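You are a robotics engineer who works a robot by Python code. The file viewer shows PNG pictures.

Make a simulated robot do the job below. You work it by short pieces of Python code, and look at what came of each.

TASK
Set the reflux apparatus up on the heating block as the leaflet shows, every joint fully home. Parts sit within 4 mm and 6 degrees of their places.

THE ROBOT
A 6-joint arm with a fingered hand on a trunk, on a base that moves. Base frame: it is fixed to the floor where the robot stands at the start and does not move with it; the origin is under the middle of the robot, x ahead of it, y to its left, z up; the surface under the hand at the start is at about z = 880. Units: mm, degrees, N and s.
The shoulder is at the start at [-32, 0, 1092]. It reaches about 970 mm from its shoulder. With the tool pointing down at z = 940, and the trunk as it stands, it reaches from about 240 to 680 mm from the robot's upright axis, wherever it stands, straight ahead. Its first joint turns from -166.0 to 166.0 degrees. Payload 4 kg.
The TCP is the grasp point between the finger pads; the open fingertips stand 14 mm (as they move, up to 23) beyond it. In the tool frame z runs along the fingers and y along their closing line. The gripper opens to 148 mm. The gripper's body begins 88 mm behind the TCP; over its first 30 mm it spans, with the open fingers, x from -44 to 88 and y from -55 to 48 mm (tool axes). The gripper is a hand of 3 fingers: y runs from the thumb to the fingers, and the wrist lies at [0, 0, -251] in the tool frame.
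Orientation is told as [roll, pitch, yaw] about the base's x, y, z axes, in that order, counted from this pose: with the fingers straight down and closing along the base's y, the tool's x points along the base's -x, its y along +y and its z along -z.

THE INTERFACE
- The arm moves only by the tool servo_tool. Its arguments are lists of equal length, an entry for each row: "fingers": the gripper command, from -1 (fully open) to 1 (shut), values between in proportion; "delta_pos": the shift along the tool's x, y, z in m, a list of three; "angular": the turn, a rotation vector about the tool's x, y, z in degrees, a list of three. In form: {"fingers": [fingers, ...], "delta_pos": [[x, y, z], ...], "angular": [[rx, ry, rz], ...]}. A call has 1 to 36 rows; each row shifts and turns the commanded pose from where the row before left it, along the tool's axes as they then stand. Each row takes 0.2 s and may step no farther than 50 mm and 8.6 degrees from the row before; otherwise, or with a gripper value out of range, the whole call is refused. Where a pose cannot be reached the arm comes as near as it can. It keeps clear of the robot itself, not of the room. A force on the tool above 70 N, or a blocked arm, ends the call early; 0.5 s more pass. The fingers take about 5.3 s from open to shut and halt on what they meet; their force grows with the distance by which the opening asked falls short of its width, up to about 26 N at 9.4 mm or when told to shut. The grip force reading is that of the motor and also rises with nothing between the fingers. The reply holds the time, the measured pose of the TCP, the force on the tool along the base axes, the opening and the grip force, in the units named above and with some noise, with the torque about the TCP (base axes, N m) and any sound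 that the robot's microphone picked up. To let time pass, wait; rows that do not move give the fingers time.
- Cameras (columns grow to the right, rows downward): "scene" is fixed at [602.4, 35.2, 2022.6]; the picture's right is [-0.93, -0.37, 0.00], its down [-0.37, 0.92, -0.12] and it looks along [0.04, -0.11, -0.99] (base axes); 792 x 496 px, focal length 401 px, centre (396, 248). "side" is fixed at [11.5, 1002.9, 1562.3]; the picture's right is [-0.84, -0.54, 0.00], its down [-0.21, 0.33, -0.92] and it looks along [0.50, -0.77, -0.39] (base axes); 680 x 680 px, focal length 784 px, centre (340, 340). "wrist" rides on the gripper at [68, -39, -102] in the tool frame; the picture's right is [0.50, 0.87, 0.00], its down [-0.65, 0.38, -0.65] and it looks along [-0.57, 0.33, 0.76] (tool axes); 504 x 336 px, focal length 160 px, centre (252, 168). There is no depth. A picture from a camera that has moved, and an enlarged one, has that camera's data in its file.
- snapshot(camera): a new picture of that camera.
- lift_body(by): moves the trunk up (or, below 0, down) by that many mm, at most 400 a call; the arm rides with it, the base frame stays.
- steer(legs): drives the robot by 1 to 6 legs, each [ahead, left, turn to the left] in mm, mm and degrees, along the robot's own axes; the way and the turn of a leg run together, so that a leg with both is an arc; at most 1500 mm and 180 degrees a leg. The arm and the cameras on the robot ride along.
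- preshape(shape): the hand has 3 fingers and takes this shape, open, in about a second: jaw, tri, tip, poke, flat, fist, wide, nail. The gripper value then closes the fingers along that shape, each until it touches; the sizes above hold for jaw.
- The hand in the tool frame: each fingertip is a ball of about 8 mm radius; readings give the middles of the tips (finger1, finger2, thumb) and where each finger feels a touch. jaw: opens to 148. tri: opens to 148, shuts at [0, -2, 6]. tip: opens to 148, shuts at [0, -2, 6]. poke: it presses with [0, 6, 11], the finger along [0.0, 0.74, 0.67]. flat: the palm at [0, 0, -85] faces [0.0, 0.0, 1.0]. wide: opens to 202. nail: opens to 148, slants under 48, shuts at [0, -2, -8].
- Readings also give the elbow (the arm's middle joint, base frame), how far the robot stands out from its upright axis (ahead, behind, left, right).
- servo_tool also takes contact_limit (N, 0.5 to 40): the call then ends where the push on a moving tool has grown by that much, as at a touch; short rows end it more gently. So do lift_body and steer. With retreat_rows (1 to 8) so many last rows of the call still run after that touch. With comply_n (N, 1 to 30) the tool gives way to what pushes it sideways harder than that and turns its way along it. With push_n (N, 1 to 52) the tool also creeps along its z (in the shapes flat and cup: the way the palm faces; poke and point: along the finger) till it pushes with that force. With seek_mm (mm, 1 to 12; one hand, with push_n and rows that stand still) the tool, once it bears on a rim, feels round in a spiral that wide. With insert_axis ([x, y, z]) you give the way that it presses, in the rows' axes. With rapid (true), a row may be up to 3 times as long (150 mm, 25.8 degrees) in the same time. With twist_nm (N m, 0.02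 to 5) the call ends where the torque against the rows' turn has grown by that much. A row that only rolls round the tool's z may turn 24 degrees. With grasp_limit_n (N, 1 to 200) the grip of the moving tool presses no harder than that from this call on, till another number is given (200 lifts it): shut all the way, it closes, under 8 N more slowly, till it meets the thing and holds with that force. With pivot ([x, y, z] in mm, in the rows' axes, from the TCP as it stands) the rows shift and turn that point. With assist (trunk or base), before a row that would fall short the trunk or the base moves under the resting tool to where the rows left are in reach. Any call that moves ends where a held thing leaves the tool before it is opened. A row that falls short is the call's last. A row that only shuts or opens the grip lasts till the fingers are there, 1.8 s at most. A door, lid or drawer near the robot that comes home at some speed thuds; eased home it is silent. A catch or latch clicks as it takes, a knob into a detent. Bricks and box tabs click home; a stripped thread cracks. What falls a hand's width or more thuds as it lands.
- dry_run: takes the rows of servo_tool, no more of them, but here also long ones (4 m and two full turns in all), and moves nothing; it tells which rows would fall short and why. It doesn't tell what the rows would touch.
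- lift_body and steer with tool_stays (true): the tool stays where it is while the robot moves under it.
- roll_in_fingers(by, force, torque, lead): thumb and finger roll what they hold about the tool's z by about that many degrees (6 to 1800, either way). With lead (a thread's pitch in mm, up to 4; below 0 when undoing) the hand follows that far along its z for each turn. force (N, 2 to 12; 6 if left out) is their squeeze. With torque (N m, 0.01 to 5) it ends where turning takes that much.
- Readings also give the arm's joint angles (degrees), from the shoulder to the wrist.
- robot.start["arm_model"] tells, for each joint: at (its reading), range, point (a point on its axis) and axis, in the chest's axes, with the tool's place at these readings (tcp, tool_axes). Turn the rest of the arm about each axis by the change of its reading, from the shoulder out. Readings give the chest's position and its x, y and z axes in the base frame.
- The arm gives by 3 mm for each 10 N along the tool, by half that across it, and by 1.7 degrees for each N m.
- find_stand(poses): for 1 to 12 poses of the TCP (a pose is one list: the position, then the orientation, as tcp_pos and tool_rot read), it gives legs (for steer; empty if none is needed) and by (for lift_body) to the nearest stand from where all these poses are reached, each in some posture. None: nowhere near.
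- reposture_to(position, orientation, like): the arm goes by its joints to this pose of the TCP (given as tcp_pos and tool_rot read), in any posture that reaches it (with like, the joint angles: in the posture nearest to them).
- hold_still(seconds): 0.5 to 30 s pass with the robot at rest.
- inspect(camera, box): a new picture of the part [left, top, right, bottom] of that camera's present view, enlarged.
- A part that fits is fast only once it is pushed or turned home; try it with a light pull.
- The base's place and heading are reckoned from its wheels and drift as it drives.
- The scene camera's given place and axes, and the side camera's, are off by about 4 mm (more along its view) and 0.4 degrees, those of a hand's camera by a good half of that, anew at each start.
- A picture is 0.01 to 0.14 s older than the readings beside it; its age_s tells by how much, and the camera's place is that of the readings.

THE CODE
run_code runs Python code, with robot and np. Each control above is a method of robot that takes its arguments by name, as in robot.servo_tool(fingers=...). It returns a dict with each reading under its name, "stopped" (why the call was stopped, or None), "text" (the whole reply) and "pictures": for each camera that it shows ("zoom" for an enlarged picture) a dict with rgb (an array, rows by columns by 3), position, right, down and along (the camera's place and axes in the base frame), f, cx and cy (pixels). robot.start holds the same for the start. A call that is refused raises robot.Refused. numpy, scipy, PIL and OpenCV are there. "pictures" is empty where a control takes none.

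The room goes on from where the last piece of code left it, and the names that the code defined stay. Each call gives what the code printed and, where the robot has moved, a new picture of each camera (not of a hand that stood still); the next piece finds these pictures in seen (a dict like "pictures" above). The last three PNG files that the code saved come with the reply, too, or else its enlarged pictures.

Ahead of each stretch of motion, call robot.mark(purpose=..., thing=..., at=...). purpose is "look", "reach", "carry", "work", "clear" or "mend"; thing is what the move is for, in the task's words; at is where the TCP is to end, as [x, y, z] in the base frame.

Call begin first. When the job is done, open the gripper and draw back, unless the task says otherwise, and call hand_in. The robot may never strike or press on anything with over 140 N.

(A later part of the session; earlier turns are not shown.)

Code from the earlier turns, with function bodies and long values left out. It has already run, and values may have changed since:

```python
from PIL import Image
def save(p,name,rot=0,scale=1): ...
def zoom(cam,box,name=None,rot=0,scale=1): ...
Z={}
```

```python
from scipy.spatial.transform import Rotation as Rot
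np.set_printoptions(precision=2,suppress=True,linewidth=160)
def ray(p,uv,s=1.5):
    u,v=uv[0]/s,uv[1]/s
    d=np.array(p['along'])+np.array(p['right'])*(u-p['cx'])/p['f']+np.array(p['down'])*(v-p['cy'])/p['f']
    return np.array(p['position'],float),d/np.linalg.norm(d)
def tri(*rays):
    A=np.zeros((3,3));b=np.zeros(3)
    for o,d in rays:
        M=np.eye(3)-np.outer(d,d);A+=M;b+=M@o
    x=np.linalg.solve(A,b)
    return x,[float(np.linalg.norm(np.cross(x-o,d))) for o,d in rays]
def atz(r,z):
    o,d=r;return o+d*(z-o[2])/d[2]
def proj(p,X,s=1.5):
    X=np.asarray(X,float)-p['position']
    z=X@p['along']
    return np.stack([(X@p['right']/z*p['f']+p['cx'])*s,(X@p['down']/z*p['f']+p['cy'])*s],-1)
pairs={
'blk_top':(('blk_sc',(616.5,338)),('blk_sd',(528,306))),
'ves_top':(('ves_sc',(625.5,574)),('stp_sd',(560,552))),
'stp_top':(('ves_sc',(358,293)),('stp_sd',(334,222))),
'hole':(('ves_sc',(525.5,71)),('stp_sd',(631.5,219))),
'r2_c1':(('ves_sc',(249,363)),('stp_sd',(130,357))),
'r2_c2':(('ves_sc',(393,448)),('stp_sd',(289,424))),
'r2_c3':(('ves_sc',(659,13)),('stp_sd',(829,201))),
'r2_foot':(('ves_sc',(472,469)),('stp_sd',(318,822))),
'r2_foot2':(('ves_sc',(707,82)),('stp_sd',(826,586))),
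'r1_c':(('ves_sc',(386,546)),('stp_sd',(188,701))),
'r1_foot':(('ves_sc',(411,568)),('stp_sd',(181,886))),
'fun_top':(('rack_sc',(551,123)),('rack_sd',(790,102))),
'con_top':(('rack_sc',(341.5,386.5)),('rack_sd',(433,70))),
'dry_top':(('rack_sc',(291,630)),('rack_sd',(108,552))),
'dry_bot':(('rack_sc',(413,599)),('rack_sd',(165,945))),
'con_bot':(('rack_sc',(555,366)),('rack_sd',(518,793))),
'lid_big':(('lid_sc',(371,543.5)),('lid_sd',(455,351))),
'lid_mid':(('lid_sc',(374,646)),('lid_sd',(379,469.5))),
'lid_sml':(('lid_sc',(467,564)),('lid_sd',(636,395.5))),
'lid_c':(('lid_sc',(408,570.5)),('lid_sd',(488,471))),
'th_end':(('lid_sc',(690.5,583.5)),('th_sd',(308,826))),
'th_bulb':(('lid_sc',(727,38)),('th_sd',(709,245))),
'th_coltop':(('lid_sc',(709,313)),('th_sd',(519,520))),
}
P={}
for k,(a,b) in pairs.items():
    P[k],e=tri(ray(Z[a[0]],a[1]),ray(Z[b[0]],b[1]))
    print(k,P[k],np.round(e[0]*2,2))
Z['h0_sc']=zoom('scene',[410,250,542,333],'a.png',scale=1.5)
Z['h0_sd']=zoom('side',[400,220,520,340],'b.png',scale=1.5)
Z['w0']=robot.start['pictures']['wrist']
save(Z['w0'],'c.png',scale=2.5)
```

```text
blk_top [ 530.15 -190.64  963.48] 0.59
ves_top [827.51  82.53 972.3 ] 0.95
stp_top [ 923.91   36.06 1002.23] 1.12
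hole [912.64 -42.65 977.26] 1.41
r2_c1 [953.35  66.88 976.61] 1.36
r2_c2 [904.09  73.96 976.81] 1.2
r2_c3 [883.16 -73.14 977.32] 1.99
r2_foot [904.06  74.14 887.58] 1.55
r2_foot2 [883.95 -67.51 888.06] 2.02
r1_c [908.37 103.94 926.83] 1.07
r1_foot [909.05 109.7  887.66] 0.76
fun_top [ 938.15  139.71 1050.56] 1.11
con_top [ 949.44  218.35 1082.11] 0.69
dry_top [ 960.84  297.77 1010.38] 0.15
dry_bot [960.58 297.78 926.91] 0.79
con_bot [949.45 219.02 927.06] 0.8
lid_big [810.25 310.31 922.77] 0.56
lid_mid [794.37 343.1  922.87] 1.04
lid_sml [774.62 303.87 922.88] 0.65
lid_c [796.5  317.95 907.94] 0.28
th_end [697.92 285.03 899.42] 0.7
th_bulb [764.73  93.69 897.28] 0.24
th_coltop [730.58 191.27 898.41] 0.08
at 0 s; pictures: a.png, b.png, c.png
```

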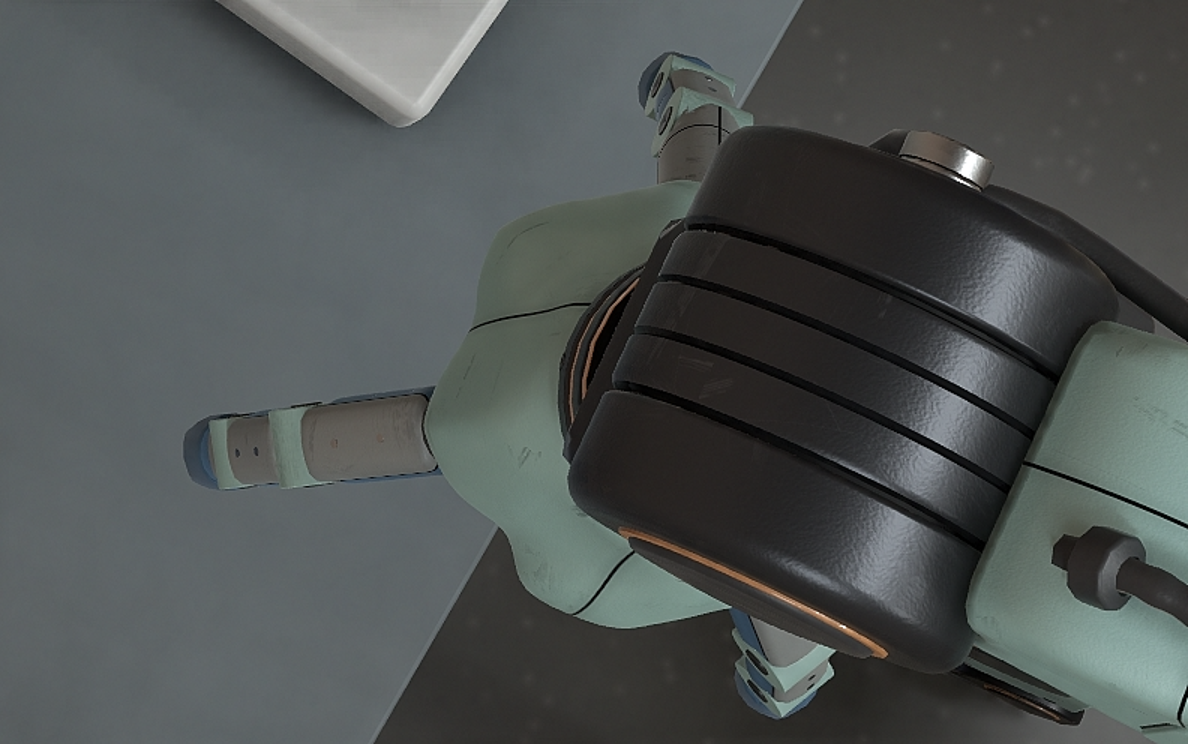

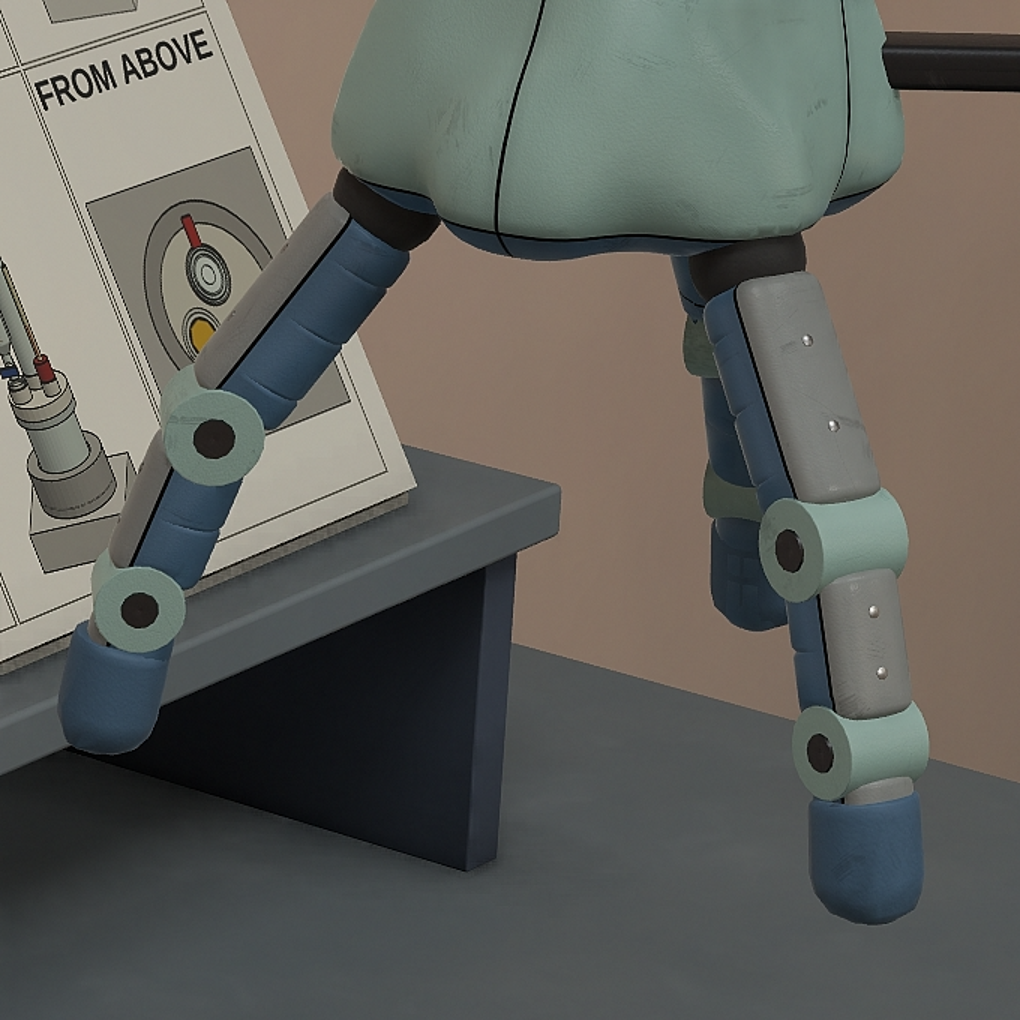

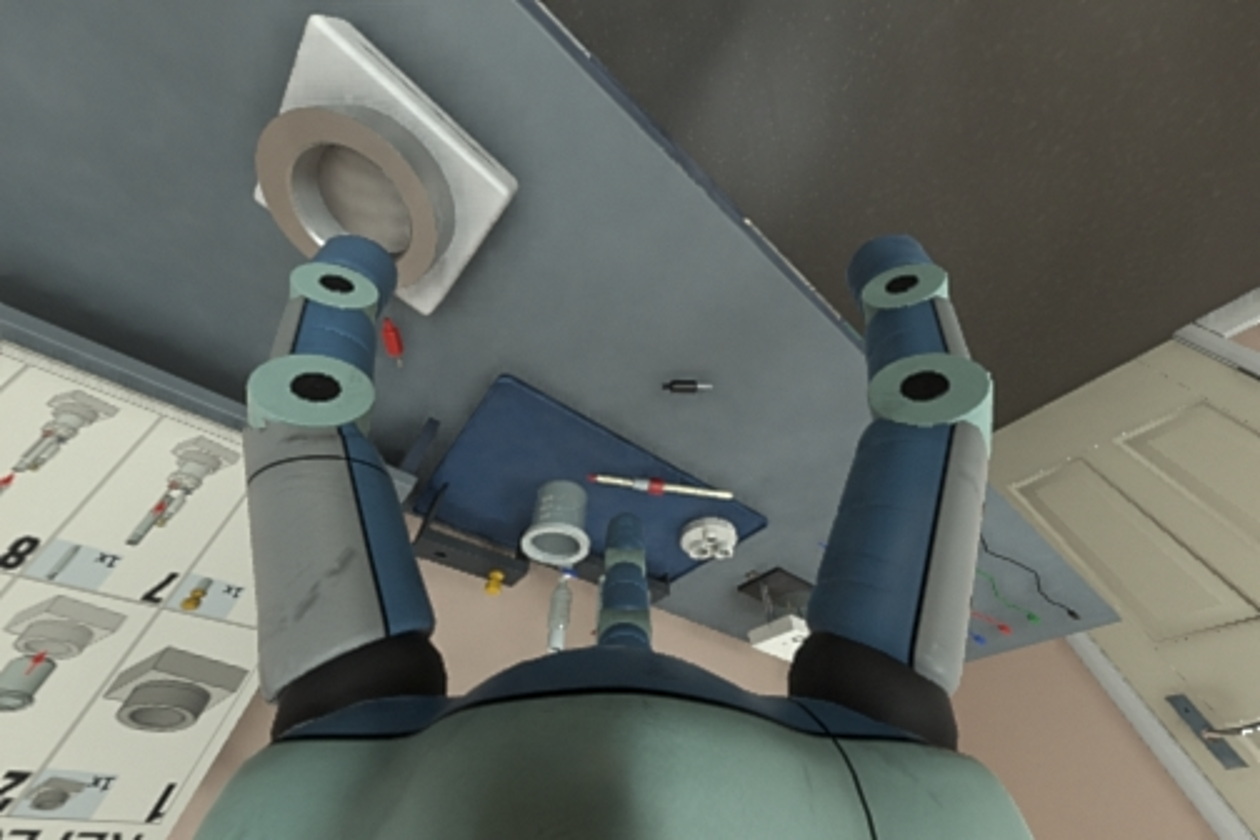

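```python
R0=np.diag([-1.,1,-1])
def rpy2R(r): return Rot.from_euler('xyz',r,degrees=True).as_matrix()@R0
def R2rpy(R): return Rot.from_matrix(R@R0.T).as_euler('xyz',degrees=True)
def tips(r): return np.array(r['tcp_pos'])+np.array(r['fingertips'])@rpy2R(r['tool_rot']).T
T=tips(robot.start);print(T)
print(proj(Z['h0_sc'],T));print(proj(Z['h0_sd'],T))
for k in ['h0_sc','h0_sd']:
    p=Z[k];print(1.5*p['f']/((T-p['position'])@p['along']))
print({k:v for k,v in Z['w0'].items() if k!='rgb'})
for k in ['blk_top','ves_top','stp_top','th_end','th_bulb','lid_c','fun_top']: print(k,proj(Z['w0'],P[k],2.5))
S0=robot.start['pictures']['scene'];D0=robot.start['pictures']['side']
for n,a,b in [('leaf_tl',(279,146),(263,181)),('leaf_bl',(355,212),(322,330)),('leaf_br',(436,82),(449,278)),('shelf_fl',(357,221),(319,340)),('shelf_fr',(450,75),(466,277)),('shelf_bl',(283,179),(238,310)),('table_fr',(576,117),(645,346))]:
    print(n,*tri(ray(S0,a,1),ray(D0,b,1)))
for uv in [(358,495),(576,117),(95,495),(280,203)]: print(atz(ray(S0,uv,1),884))
```

```text
[[ 376.22   11.78 1148.62]
 [ 519.02   11.63 1148.57]
 [ 447.53 -111.2  1149.3 ]]
[[789.41 669.64]
 [233.85 445.47]
 [689.15  84.39]]
[[887.2  866.93]
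 [127.22 703.75]
 [778.09 579.23]]
[4.17 4.14 4.1 ]
[6.   5.64 5.37]
{'position': array([ 375.9,  -69. , 1257.3]), 'right': array([-0.5 ,  0.87, -0.  ]), 'down': array([0.65, 0.38, 0.65]), 'along': array([ 0.57,  0.33, -0.76]), 'f': 160.3, 'cx': 252.0, 'cy': 168.0, 'age_s': 0.023}
blk_top [359.25 215.36]
ves_top [556.98 547.75]
stp_top [493.27 592.16]
th_end [732.34 497.86]
th_bulb [590.55 478.88]
lid_c [709.2  542.96]
fun_top [555.49 649.64]
leaf_tl [ 928.57 -150.67 1257.46] [1.6414168285948174, 1.6414168285948616]
leaf_bl [ 782.04 -125.07  997.57] [0.399309660187594, 0.39930966018767894]
leaf_br [ 716.41 -538.54  995.66] [0.9263971647690291, 0.9263971647688478]
shelf_fl [ 772.17 -105.13  986.38] [3.0742140818214083, 3.074214081821371]
shelf_fr [ 689.19 -572.26  993.63] [1.706789025285018, 1.706789025285154]
shelf_bl [ 995.7  -137.02  989.25] [1.4520681465641276, 1.452068146564181]
table_fr [ 301.32 -653.21  884.99] [0.2443972935837179, 0.2443972935838672]
[499.78 563.41 884.  ]
[ 301.29 -653.67  884.  ]
[1150.74  824.37  884.  ]
[1013.62  -86.68  884.  ]
at 0 s; pictures: none, as the robot has not moved
```

```python
zoom('scene',[430,250,792,496],'a.png',scale=1.5)
zoom('side',[330,330,680,680],'b.png',scale=1.5)
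def fs(poses):
    try:
        r=robot.find_stand(poses=poses);return r['text']
    except robot.Refused as e: return 'refused '+str(e)
for ps in [[[825,80,965,0,0,0]],[[795,315,905,0,0,0]],[[958,295,990,0,0,0],[958,295,1040,0,0,0]],[[947,215,1075,0,0,0],[947,215,1125,0,0,0]],[[528,-193,1310,0,0,0]],[[947,215,1125,0,0,0],[528,-193,1250,0,0,0]],[[947,215,1125,0,0,0],[528,-193,1310,0,0,0],[958,295,1040,0,0,0]]]:
    print(ps,fs(ps))
```

```text
[[825, 80, 965, 0, 0, 0]] legs: [[150.0, 150.0, 0.0], [0.0, 0.0, 90.0]]
by: 0.0
[[795, 315, 905, 0, 0, 0]] legs: [[150.0, 225.0, 0.0]]
by: 0.0
[[958, 295, 990, 0, 0, 0], [958, 295, 1040, 0, 0, 0]] legs: None
by: None
[[947, 215, 1075, 0, 0, 0], [947, 215, 1125, 0, 0, 0]] legs: None
by: None
[[528, -193, 1310, 0, 0, 0]] legs: [[75.0, -150.0, 0.0]]
by: 0.0
[[947, 215, 1125, 0, 0, 0], [528, -193, 1250, 0, 0, 0]] legs: None
by: None
[[947, 215, 1125, 0, 0, 0], [528, -193, 1310, 0, 0, 0], [958, 295, 1040, 0, 0, 0]] legs: None
by: None
at 0 s; pictures: scene, wrist, side, a.png, b.png
```

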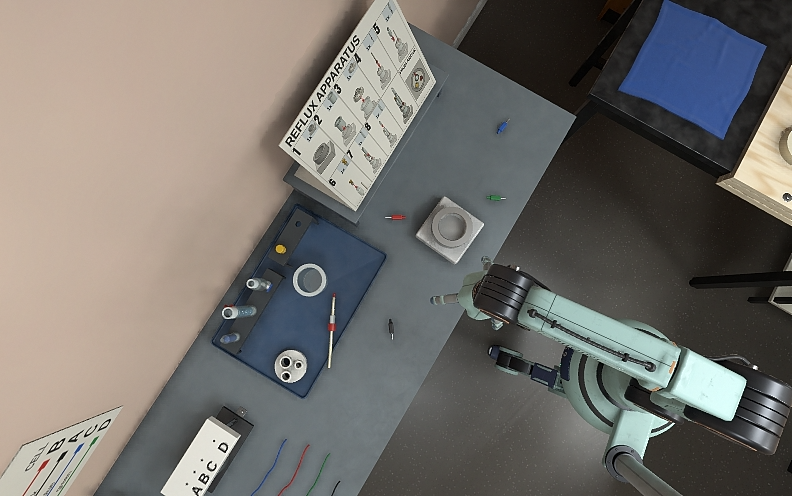

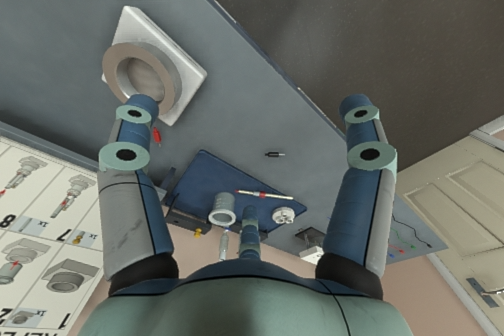

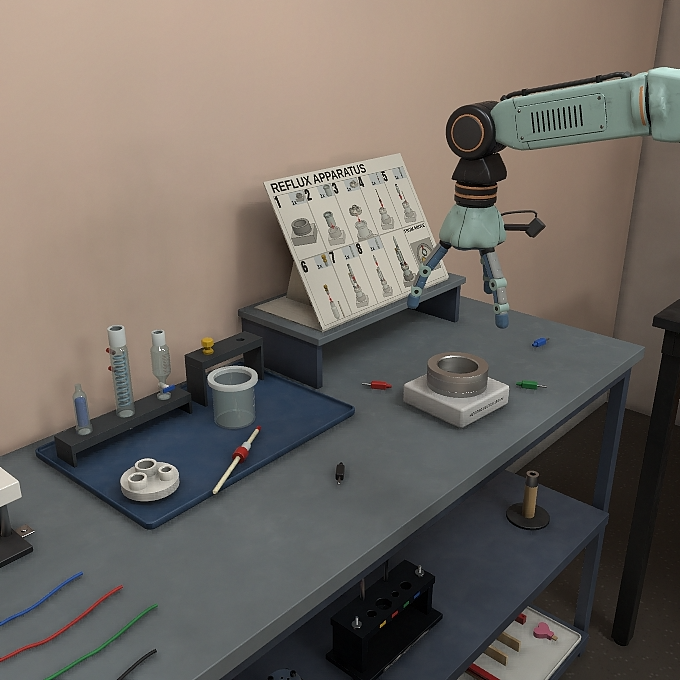

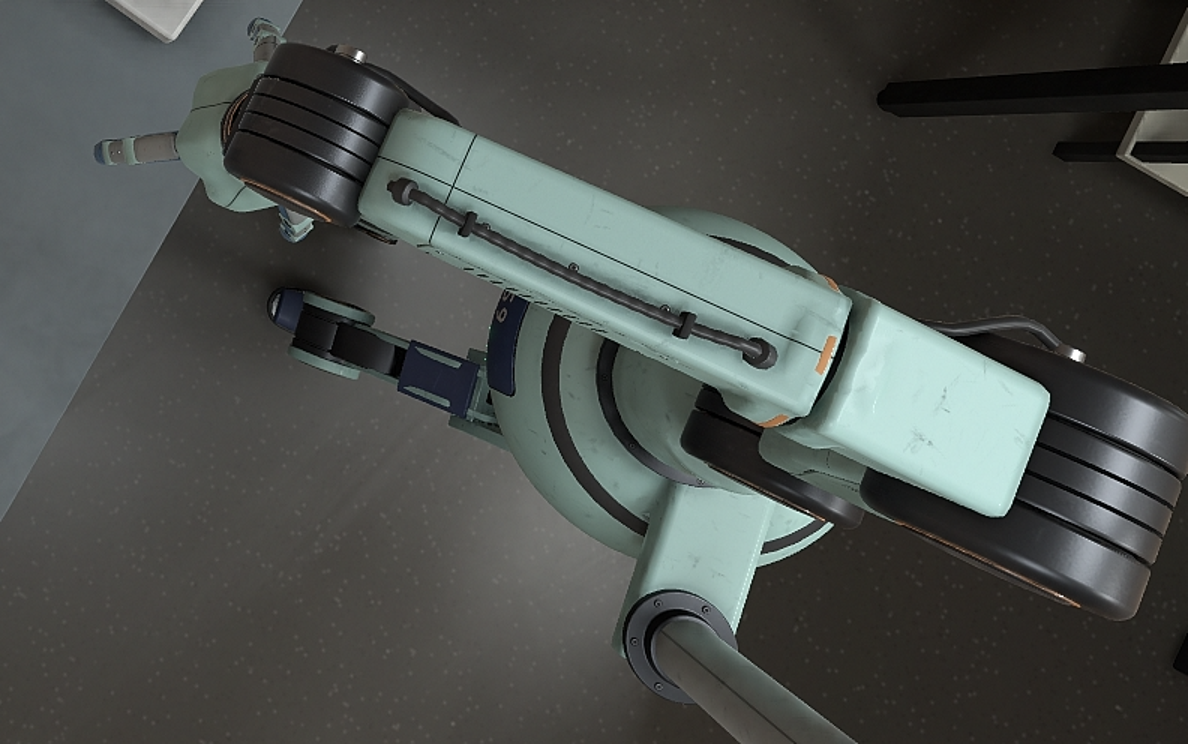

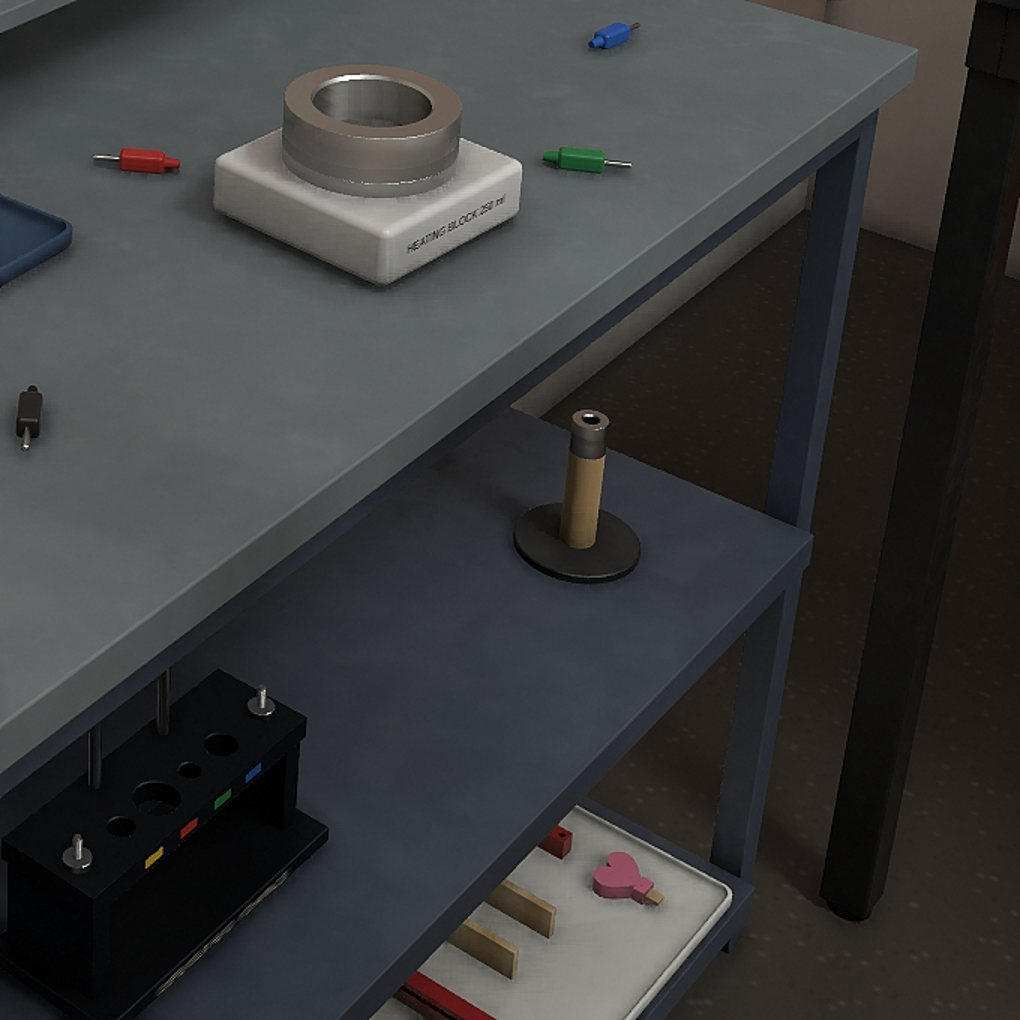

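```python
AM=robot.start['arm_model']
JI=[0,1,3,4,5,6]
def fk_chest(q,allpts=False):
    R=np.eye(3);t=np.zeros(3);pts=[]
    for i in range(7):
        p=np.array(AM['point'][i]);pts.append(R@p+t)
        if i==2: continue
        a=np.array(AM['axis'][i]);a=a/np.linalg.norm(a)
        Ri=Rot.from_rotvec(a*np.radians(q[i]-AM['at'][i])).as_matrix()
        t=t+R@(p-Ri@p);R=R@Ri
    out=(R@np.array(AM['tcp'])+t,R@np.array(AM['tool_axes']).T)
    return out+(np.array(pts),) if allpts else out
def chest(r): return np.array(r['chest position']),np.array(r['chest axes']).T
from scipy.optimize import least_squares
def ik(p,R,ch,q0):
    cp,cR=ch
    pc=cR.T@(np.array(p,float)-cp);Rc=cR.T@R
    def f(x):
        q=np.zeros(7);q[JI]=x
        a,B=fk_chest(q)
        return np.r_[a-pc,200*Rot.from_matrix(B@Rc.T).as_rotvec()]
    rg=np.array(AM['range'])[JI]
    s=least_squares(f,np.clip(np.array(q0,float)[JI],rg[:,0]+.01,rg[:,1]-.01),bounds=(rg[:,0],rg[:,1]))
    q=np.zeros(7);q[JI]=s.x
    return q,np.linalg.norm(s.fun)
cp,cR=chest(robot.start)
a,B=fk_chest(robot.start['joint angles']);print(cp+cR@a,R2rpy(cR@B))
import time
for y in [-150,-75,0,75,150,225,300,375,450,525,600]:
    t=time.time()
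    print(y,fs([[790,y,905,0,0,0]]).replace('\n',' '),'|',fs([[865,y,905,0,0,0]]).replace('\n',' '),round(time.time()-t,1))
```

```text
[ 446.47  -29.39 1155.16] [ 0.05 -0.04 -0.01]
-150 legs: None by: None | legs: None by: None 0.7
-75 legs: [[150.0, 150.0, 0.0], [0.0, 0.0, 90.0]] by: 0.0 | legs: None by: None 0.7
0 legs: [[150.0, 150.0, 0.0], [0.0, 0.0, 30.0]] by: 0.0 | legs: None by: None 0.7
75 legs: [[150.0, 150.0, 0.0]] by: 0.0 | legs: None by: None 0.7
150 legs: [[150.0, 150.0, 0.0]] by: 0.0 | legs: None by: None 0.8
225 legs: [[150.0, 150.0, 0.0]] by: 0.0 | legs: None by: None 0.7
300 legs: [[150.0, 225.0, 0.0]] by: 0.0 | legs: None by: None 0.8
375 legs: [[150.0, 300.0, 0.0]] by: 0.0 | legs: None by: None 1.0
450 legs: [[225.0, 675.0, 0.0]] by: 0.0 | legs: [[225.0, 675.0, 0.0], [0.0, 0.0, 90.0]] by: 0.0 0.8
525 legs: [[225.0, 675.0, 0.0]] by: 0.0 | legs: [[225.0, 675.0, 0.0], [0.0, 0.0, 30.0]] by: 0.0 0.7
600 legs: [[225.0, 675.0, 0.0]] by: 0.0 | legs: [[225.0, 675.0, 0.0]] by: 0.0 0.8
at 0 s; pictures: scene, wrist, side
```

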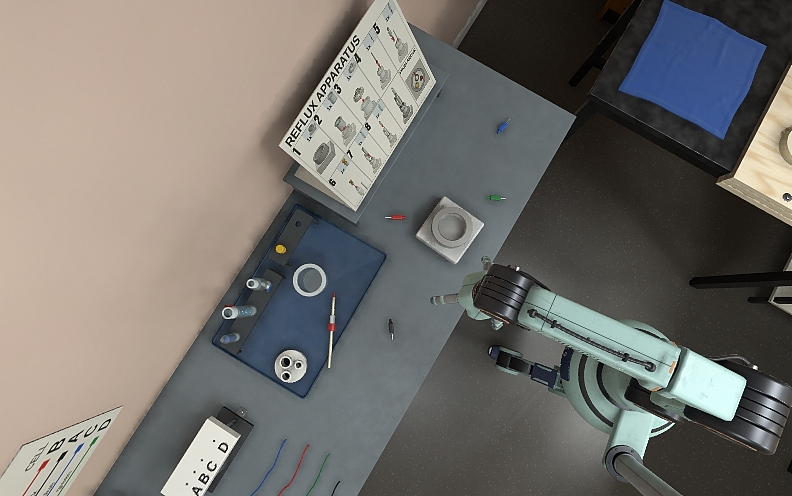

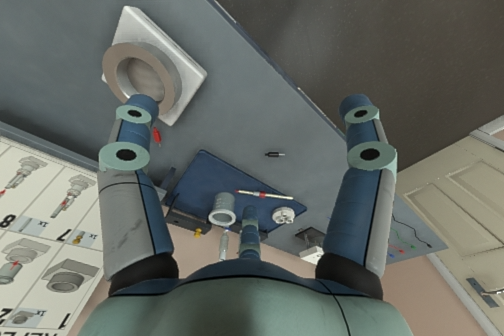

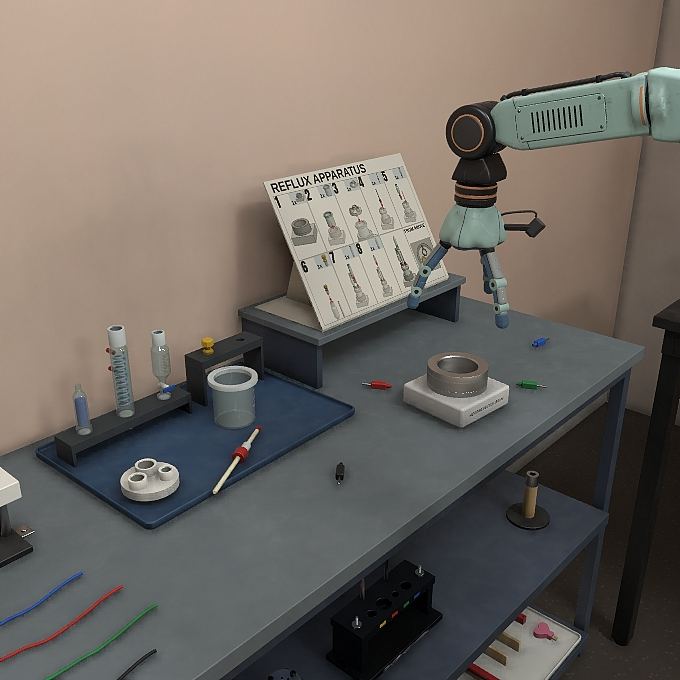

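```python
last=robot.start
def dry(p,R,frm=None):
    frm=frm or last
    p0=np.array(frm['tcp_pos']);Ra=rpy2R(frm['tool_rot'])
    d=Ra.T@(np.array(p)-p0)/1000;w=Rot.from_matrix(Ra.T@R).as_rotvec(degrees=True)
    return robot.dry_run(fingers=[-1],delta_pos=[d.tolist()],angular=[w.tolist()])
for p in [[680,0,940],[700,0,940],[730,0,940],[760,0,940],[660,0,1100],[690,0,1100],[720,0,1100],[760,0,700],[820,0,700]]:
    r=dry(p,R0);print(p,r['text'].replace('\n',' | '))
```

```text
[680, 0, 940] every row is in reach | fingertips at the last pose, as now bent (base frame): [[608.0, 40.0, 934.0], [750.0, 40.0, 934.0], [679.0, -83.0, 934.0]]
[700, 0, 940] would fall short: row 1 (row 1: the arm is stretched; short by 21.0 mm and 0.0 degrees; the last pose is in reach with the trunk moved by 50.0 mm; with assist the robot looks for a place from which the rows are in reach) | fingertips at the last pose, as now bent (base frame): [[628.0, 40.0, 934.0], [770.0, 40.0, 934.0], [699.0, -83.0, 934.0]]
[730, 0, 940] would fall short: row 1 (row 1: the arm is stretched; short by 64.0 mm and 0.0 degrees; no clear posture reaches the last pose from here; it does with the base 100.0 mm ahead and 0.0 to the left; it does with the tool turned by [0.0, -30.0, 0.0] degrees about the base axes; with assist the robot looks for a place from which the rows are in reach) | fingertips at the last pose, as now bent (base frame): [[658.0, 40.0, 934.0], [800.0, 40.0, 934.0], [729.0, -83.0, 934.0]]
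[760, 0, 940] would fall short: row 1 (row 1: the arm is stretched; short by 104.0 mm and 0.0 degrees; no clear posture reaches the last pose from here; it does with the base 200.0 mm ahead and 0.0 to the left; it does with the tool turned by [0.0, -30.0, 0.0] degrees about the base axes; with assist the robot looks for a place from which the rows are in reach) | fingertips at the last pose, as now bent (base frame): [[688.0, 40.0, 934.0], [830.0, 40.0, 934.0], [759.0, -83.0, 934.0]]
[660, 0, 1100] would fall short: row 1 (row 1: the arm is stretched; short by 18.0 mm and 0.0 degrees; the last pose is in reach with the trunk moved by 50.0 mm; with assist the robot looks for a place from which the rows are in reach) | fingertips at the last pose, as now bent (base frame): [[588.0, 40.0, 1094.0], [730.0, 40.0, 1094.0], [659.0, -83.0, 1094.0]]
[690, 0, 1100] would fall short: row 1 (row 1: the arm is stretched; short by 51.0 mm and 0.0 degrees; no clear posture reaches the last pose from here; it does with the base 100.0 mm ahead and 0.0 to the left; it does with the tool turned by [0.0, -30.0, 0.0] degrees about the base axes; with assist the robot looks for a place from which the rows are in reach) | fingertips at the last pose, as now bent (base frame): [[618.0, 40.0, 1094.0], [760.0, 40.0, 1094.0], [689.0, -83.0, 1094.0]]
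[720, 0, 1100] would fall short: row 1 (row 1: the arm is stretched; short by 84.0 mm and 0.0 degrees; no clear posture reaches the last pose from here; it does with the base 200.0 mm ahead and 0.0 to the left; it does with the tool turned by [0.0, -30.0, 0.0] degrees about the base axes; with assist the robot looks for a place from which the rows are in reach) | fingertips at the last pose, as now bent (base frame): [[648.0, 40.0, 1094.0], [790.0, 40.0, 1094.0], [719.0, -83.0, 1094.0]]
[760, 0, 700] would fall short: row 1 (row 1: the arm is stretched; short by 120.0 mm and 0.0 degrees; no clear posture reaches the last pose from here; it does with the base 200.0 mm ahead and 0.0 to the left; with assist the robot looks for a place from which the rows are in reach) | fingertips at the last pose, as now bent (base frame): [[689.0, 40.0, 694.0], [831.0, 40.0, 694.0], [760.0, -83.0, 694.0]]
[820, 0, 700] would fall short: row 1 (row 1: the arm is stretched; short by 200.0 mm and 0.0 degrees; no clear posture reaches the last pose from here; it does with the base 200.0 mm ahead and 0.0 to the left; with assist the robot looks for a place from which the rows are in reach) | fingertips at the last pose, as now bent (base frame): [[749.0, 40.0, 694.0], [891.0, 40.0, 694.0], [820.0, -83.0, 694.0]]
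at 0 s; pictures: scene, wrist, side
```

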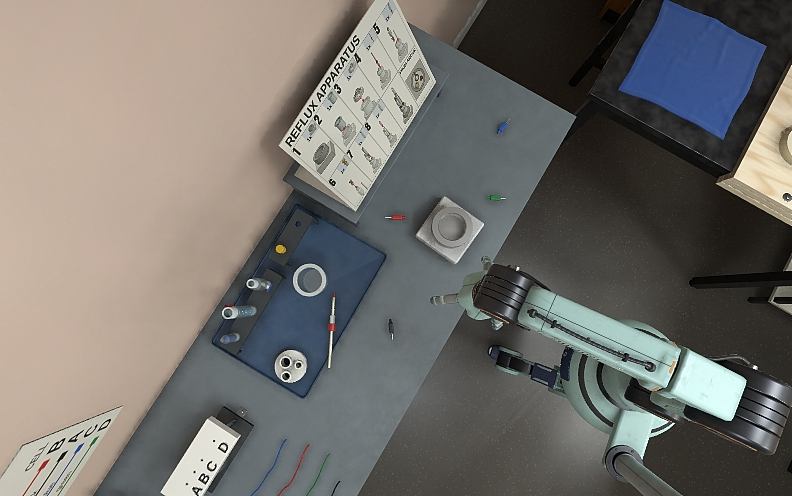

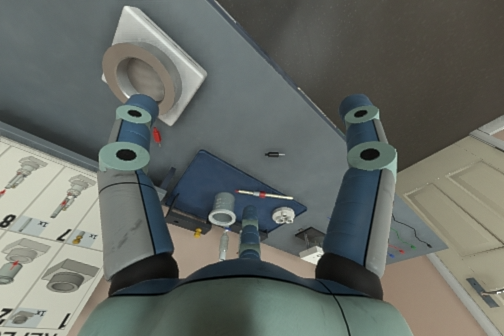

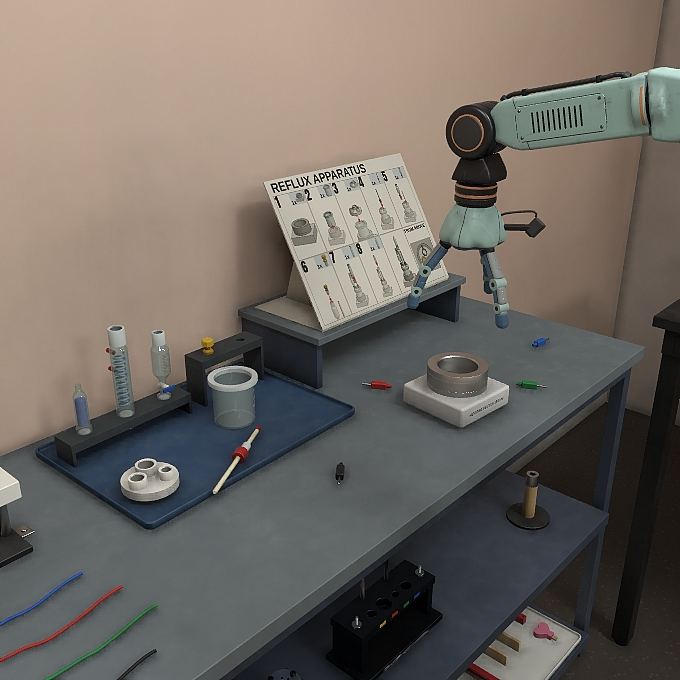

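```python
import re
def status(p,R=R0):
    t=dry(p,R)['text']
    if 'every row' in t: return 0.
    m=re.search(r'trunk moved by (-?[\d.]+)',t)
    return float(m.group(1)) if m else None
for z in [700,940,1100,1250]:
    out=[]
    for mode in (0,1):
        lo,hi=450,760;s0=None
        for i in range(8):
            m=(lo+hi)/2;s=status([m,0,z])
            ok=(s==0) if mode==0 else (s is not None)
            if ok: lo=m;s0=s
            else: hi=m
        out.append((round(lo,1),s0))
    print(z,out)
```

```text
700 [(678.9, 0.0), (703.1, -200.0)]
940 [(687.3, 0.0), (707.9, 50.0)]
1100 [(646.2, 0.0), (680.1, 50.0)]
1250 [(571.1, 0.0), (617.1, 50.0)]
at 0 s; pictures: scene, wrist, side
```

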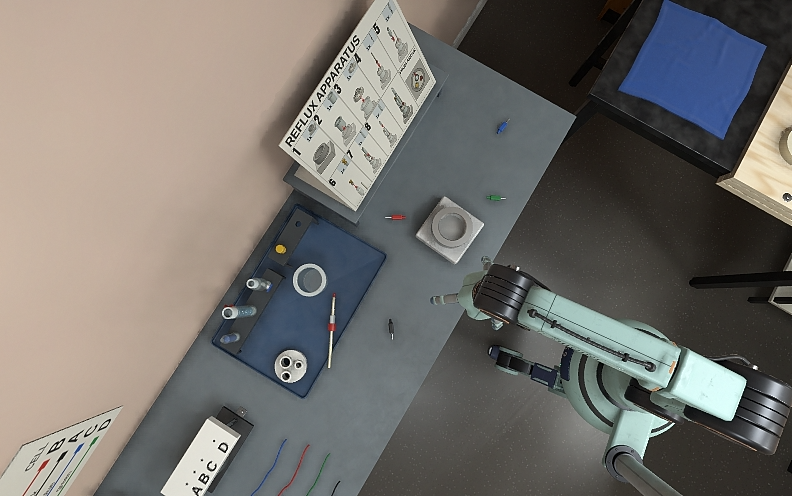

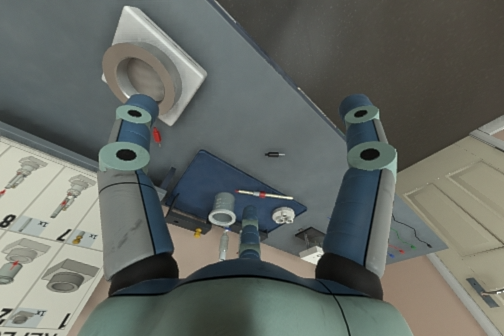

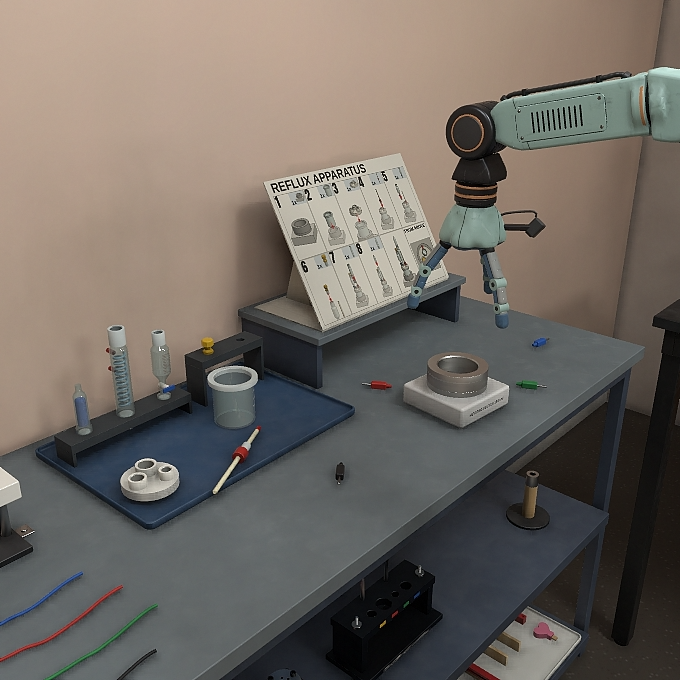

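```python
robot.mark(purpose='reach',thing='reaction vessel',at=[600,40,1227])
r=robot.lift_body(by=72);print(r['text'])
r=robot.steer(legs=[[145,150,0]]);print(r['text'])
last=r
```

```text
time_s: 1.4
tcp_pos: [445.1, -30.2, 1224.3]
tool_rot: [0.0, 0.0, 0.1]
ft_force: [-0.9, -0.1, 1.2]
wrist_torque: [0.0, -0.04, 0.02]
grip_width: 147.8
finger_force: 0.2
shape: jaw
fingertips: [[71.1, 41.0, 6.3], [-71.7, 40.6, 6.1], [0.0, -82.1, 5.5]]
joint angles: [4.0, 7.2, 0.0, 94.1, 0.3, 74.8, -94.1]
elbow: [102.9, -4.6, 1527.6]
trunk travel left (down, up): [-316.0, 0.0]
robot x, y, heading: [-2.1, 1.1, -0.1]
stands out: [528.0, 260.0, 351.0, 260.0]
chest position: [-37.0, 0.1, 1170.9]
chest axes: [[0.9978, 0.0, -0.067], [0.0, 1.0, 0.0], [0.067, 0.0, 0.9978]]
time_s: 4.0
tcp_pos: [588.2, 118.1, 1225.4]
tool_rot: [0.0, -0.2, 0.0]
ft_force: [0.5, 0.2, -0.6]
wrist_torque: [-0.01, -0.02, -0.03]
grip_width: 147.8
finger_force: 0.1
shape: jaw
fingertips: [[71.1, 41.0, 6.3], [-71.7, 40.6, 6.1], [0.0, -82.1, 5.5]]
joint angles: [4.0, 7.1, 0.0, 94.0, 0.3, 74.9, -94.0]
elbow: [243.7, 142.8, 1527.1]
trunk travel left (down, up): [-316.0, 0.0]
robot x, y, heading: [140.4, 147.1, -0.3]
stands out: [529.0, 260.0, 351.0, 260.0]
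chest position: [105.8, 146.9, 1171.5]
chest axes: [[0.9977, -0.0014, -0.068], [0.0014, 1.0, 0.0002], [0.068, -0.0003, 0.9977]]
at 4 s; pictures: scene, wrist, side
```

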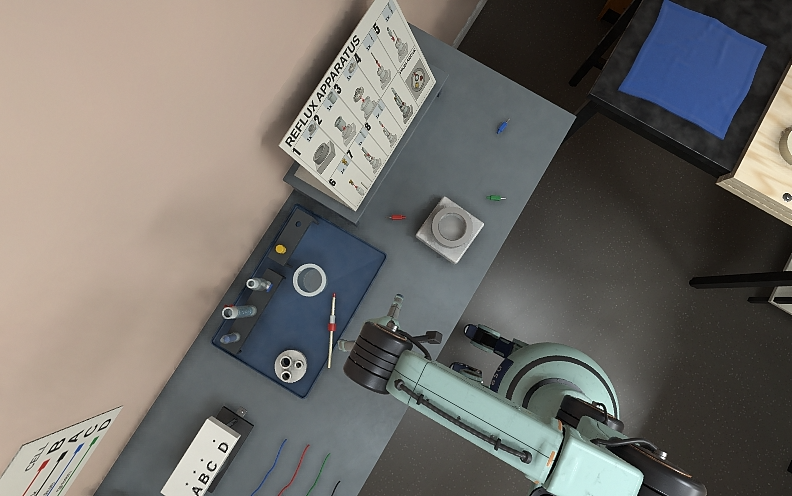

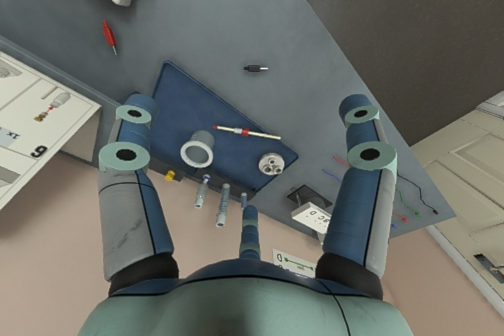

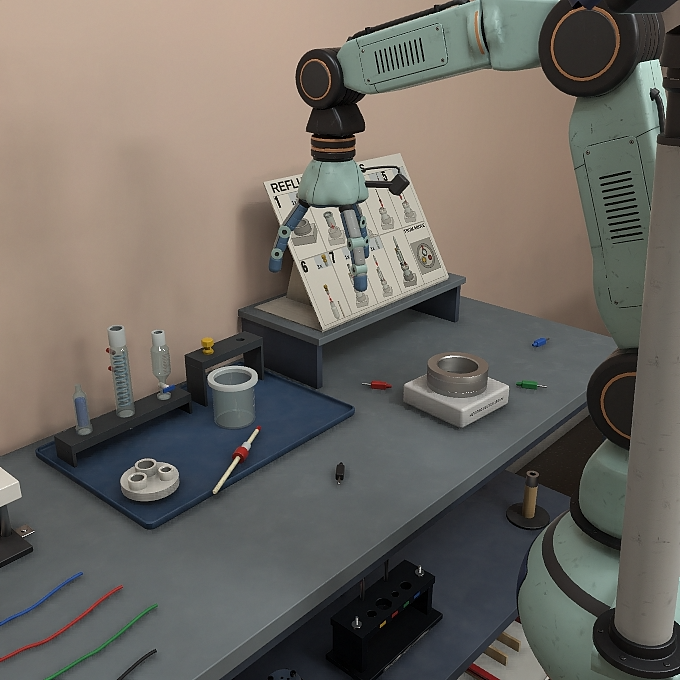

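```python
from PIL import ImageDraw
def overlay(p,name,pts=(),polys=(),s=1.5,rad=None):
    im=Image.fromarray(np.asarray(p['rgb']).astype('uint8'))
    im=im.resize((int(im.width*s),int(im.height*s)),Image.BICUBIC)
    d=ImageDraw.Draw(im)
    for X in pts:
        u,v=proj(p,X,s)
        d.line([u-5,v,u+5,v],fill=(255,0,0));d.line([u,v-5,u,v+5],fill=(255,0,0))
        if rad:
            k=rad*s*p['f']/((np.array(X)-p['position'])@p['along']);d.ellipse([u-k,v-k,u+k,v+k],outline=(255,0,0))
    for L in polys:
        d.line([tuple(x) for x in proj(p,np.array(L),s)],fill=(0,255,0))
    im.save(name)
def zoom_at(cam,X,size=None):
    b=S0 if cam=='scene' else D0
    u,v=proj(b,X,1)
    w,h=((size or 132),(size or 132)*496/792) if cam=='scene' else ((size or 114),)*2
    return zoom(cam,[int(round(u-w/2)),int(round(v-h/2)),int(round(u+w/2)),int(round(v+h/2))])
T=tips(last)
Z['h1_sc']=zoom_at('scene',T.mean(0));Z['h1_sd']=zoom_at('side',T.mean(0)+[0,0,40],130)
overlay(Z['h1_sc'],'a.png',T,rad=9.3);overlay(Z['h1_sd'],'b.png',T,rad=9.3)
print(proj(Z['h1_sc'],T),proj(Z['h1_sd'],T))
Z['w1']=seen['wrist'];R1=last
c=P['table_fr']=np.array([301.3,-653.4,884.5])
e=np.array([0.161,0.987,0]);n=np.array([0.987,-0.161,0])
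for z in [450,475,500,525,550]:
    X=atz(ray(D0,(608.5,514.5),1),z);print(z,(X-c)@n,(X-c)@e)
```

```text
[[826.71 674.65]
 [221.04 423.8 ]
 [732.72  22.46]] [[729.4  863.39]
 [ 53.71 716.99]
 [744.92 611.27]]
450 13.597482469815462 15.644525739990446
475 0.8694778292100593 50.98718901114069
500 -11.858526811395365 86.3298522822907
525 -24.58653145200073 121.67251555344073
550 -37.314536092606154 157.01517882459075
at 4 s; pictures: a.png, b.png
```

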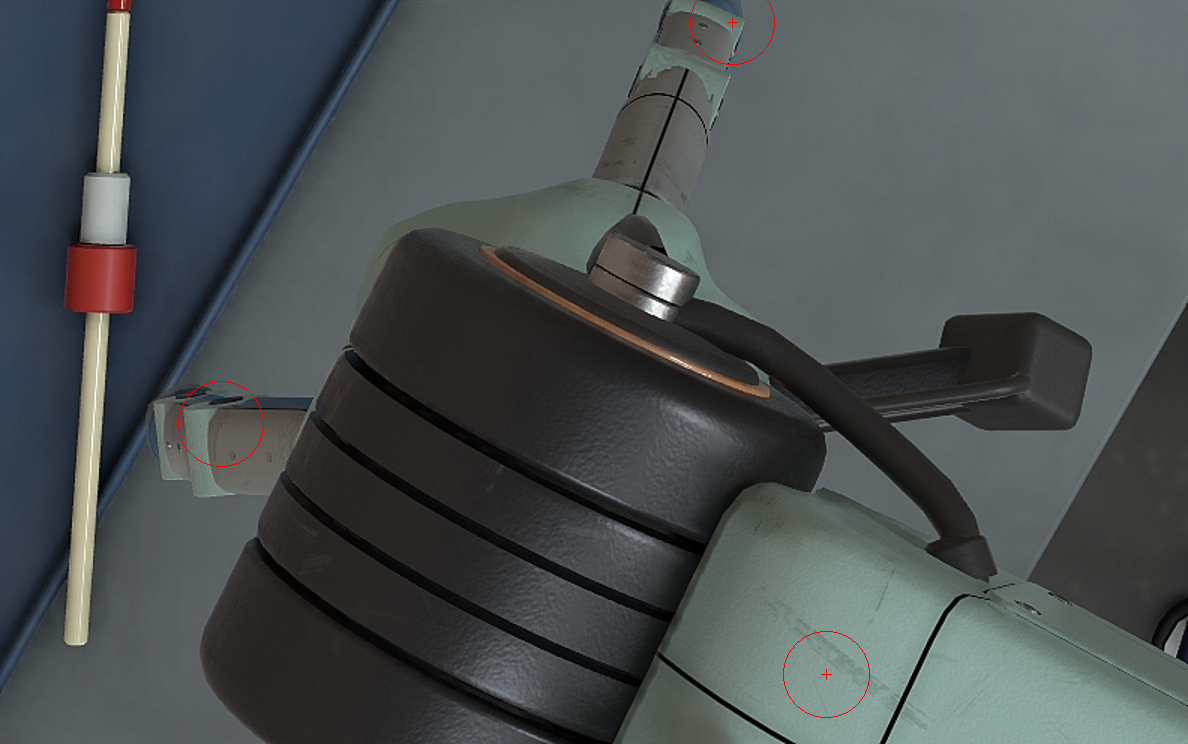

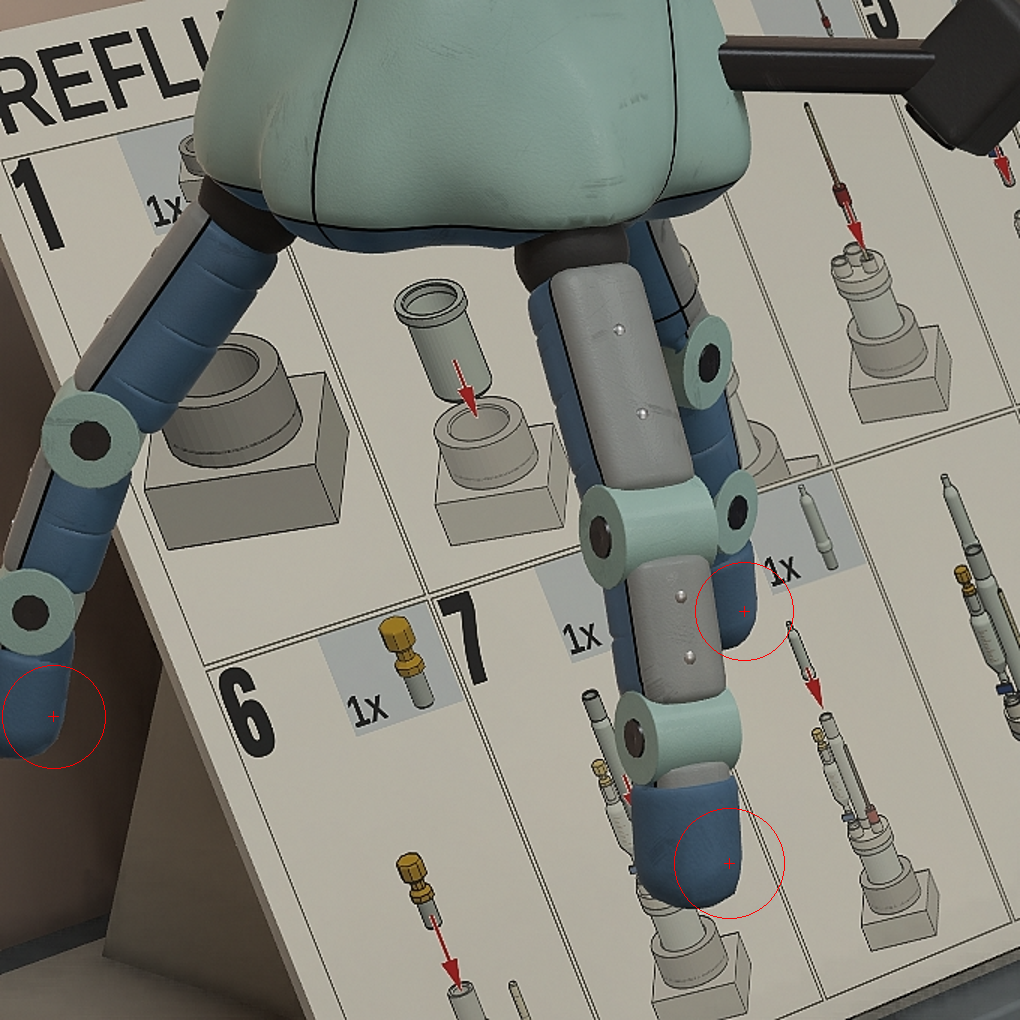

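```python
robot.mark(purpose='reach',thing='reaction vessel',at=[620,220,1226])
r=robot.steer(legs=[[32,102,0]]);print(r['text'])
last=r
T=tips(last)
Z['h2_sc']=zoom_at('scene',T.mean(0),160);Z['h2_sd']=zoom_at('side',T.mean(0)+[25,0,40],140)
overlay(Z['h2_sc'],'a.png',T,rad=9.3);overlay(Z['h2_sd'],'b.png',T,rad=9.3)
print(proj(Z['h2_sc'],T),proj(Z['h2_sd'],T))
```

```text
time_s: 6.1
tcp_pos: [620.0, 220.1, 1225.9]
tool_rot: [0.0, -0.2, -0.1]
ft_force: [0.1, 0.1, -0.4]
wrist_torque: [0.02, 0.0, 0.02]
grip_width: 147.8
finger_force: 0.1
shape: jaw
fingertips: [[71.1, 41.0, 6.3], [-71.7, 40.6, 6.1], [0.0, -82.1, 5.5]]
joint angles: [4.0, 7.1, 0.0, 93.9, 0.3, 74.9, -94.0]
elbow: [273.8, 244.0, 1529.1]
trunk travel left (down, up): [-316.0, 1.0]
robot x, y, heading: [174.1, 250.6, -0.2]
stands out: [529.0, 260.0, 350.0, 260.0]
chest position: [137.6, 252.2, 1170.7]
chest axes: [[0.9977, -0.0031, -0.068], [0.0031, 1.0, 0.0003], [0.068, -0.0005, 0.9977]]
[[787.4  629.4 ]
 [281.34 415.58]
 [714.57  75.5 ]] [[812.8  887.57]
 [180.5  734.24]
 [884.5  624.9 ]]
at 6 s; pictures: scene, wrist, side, a.png, b.png
```

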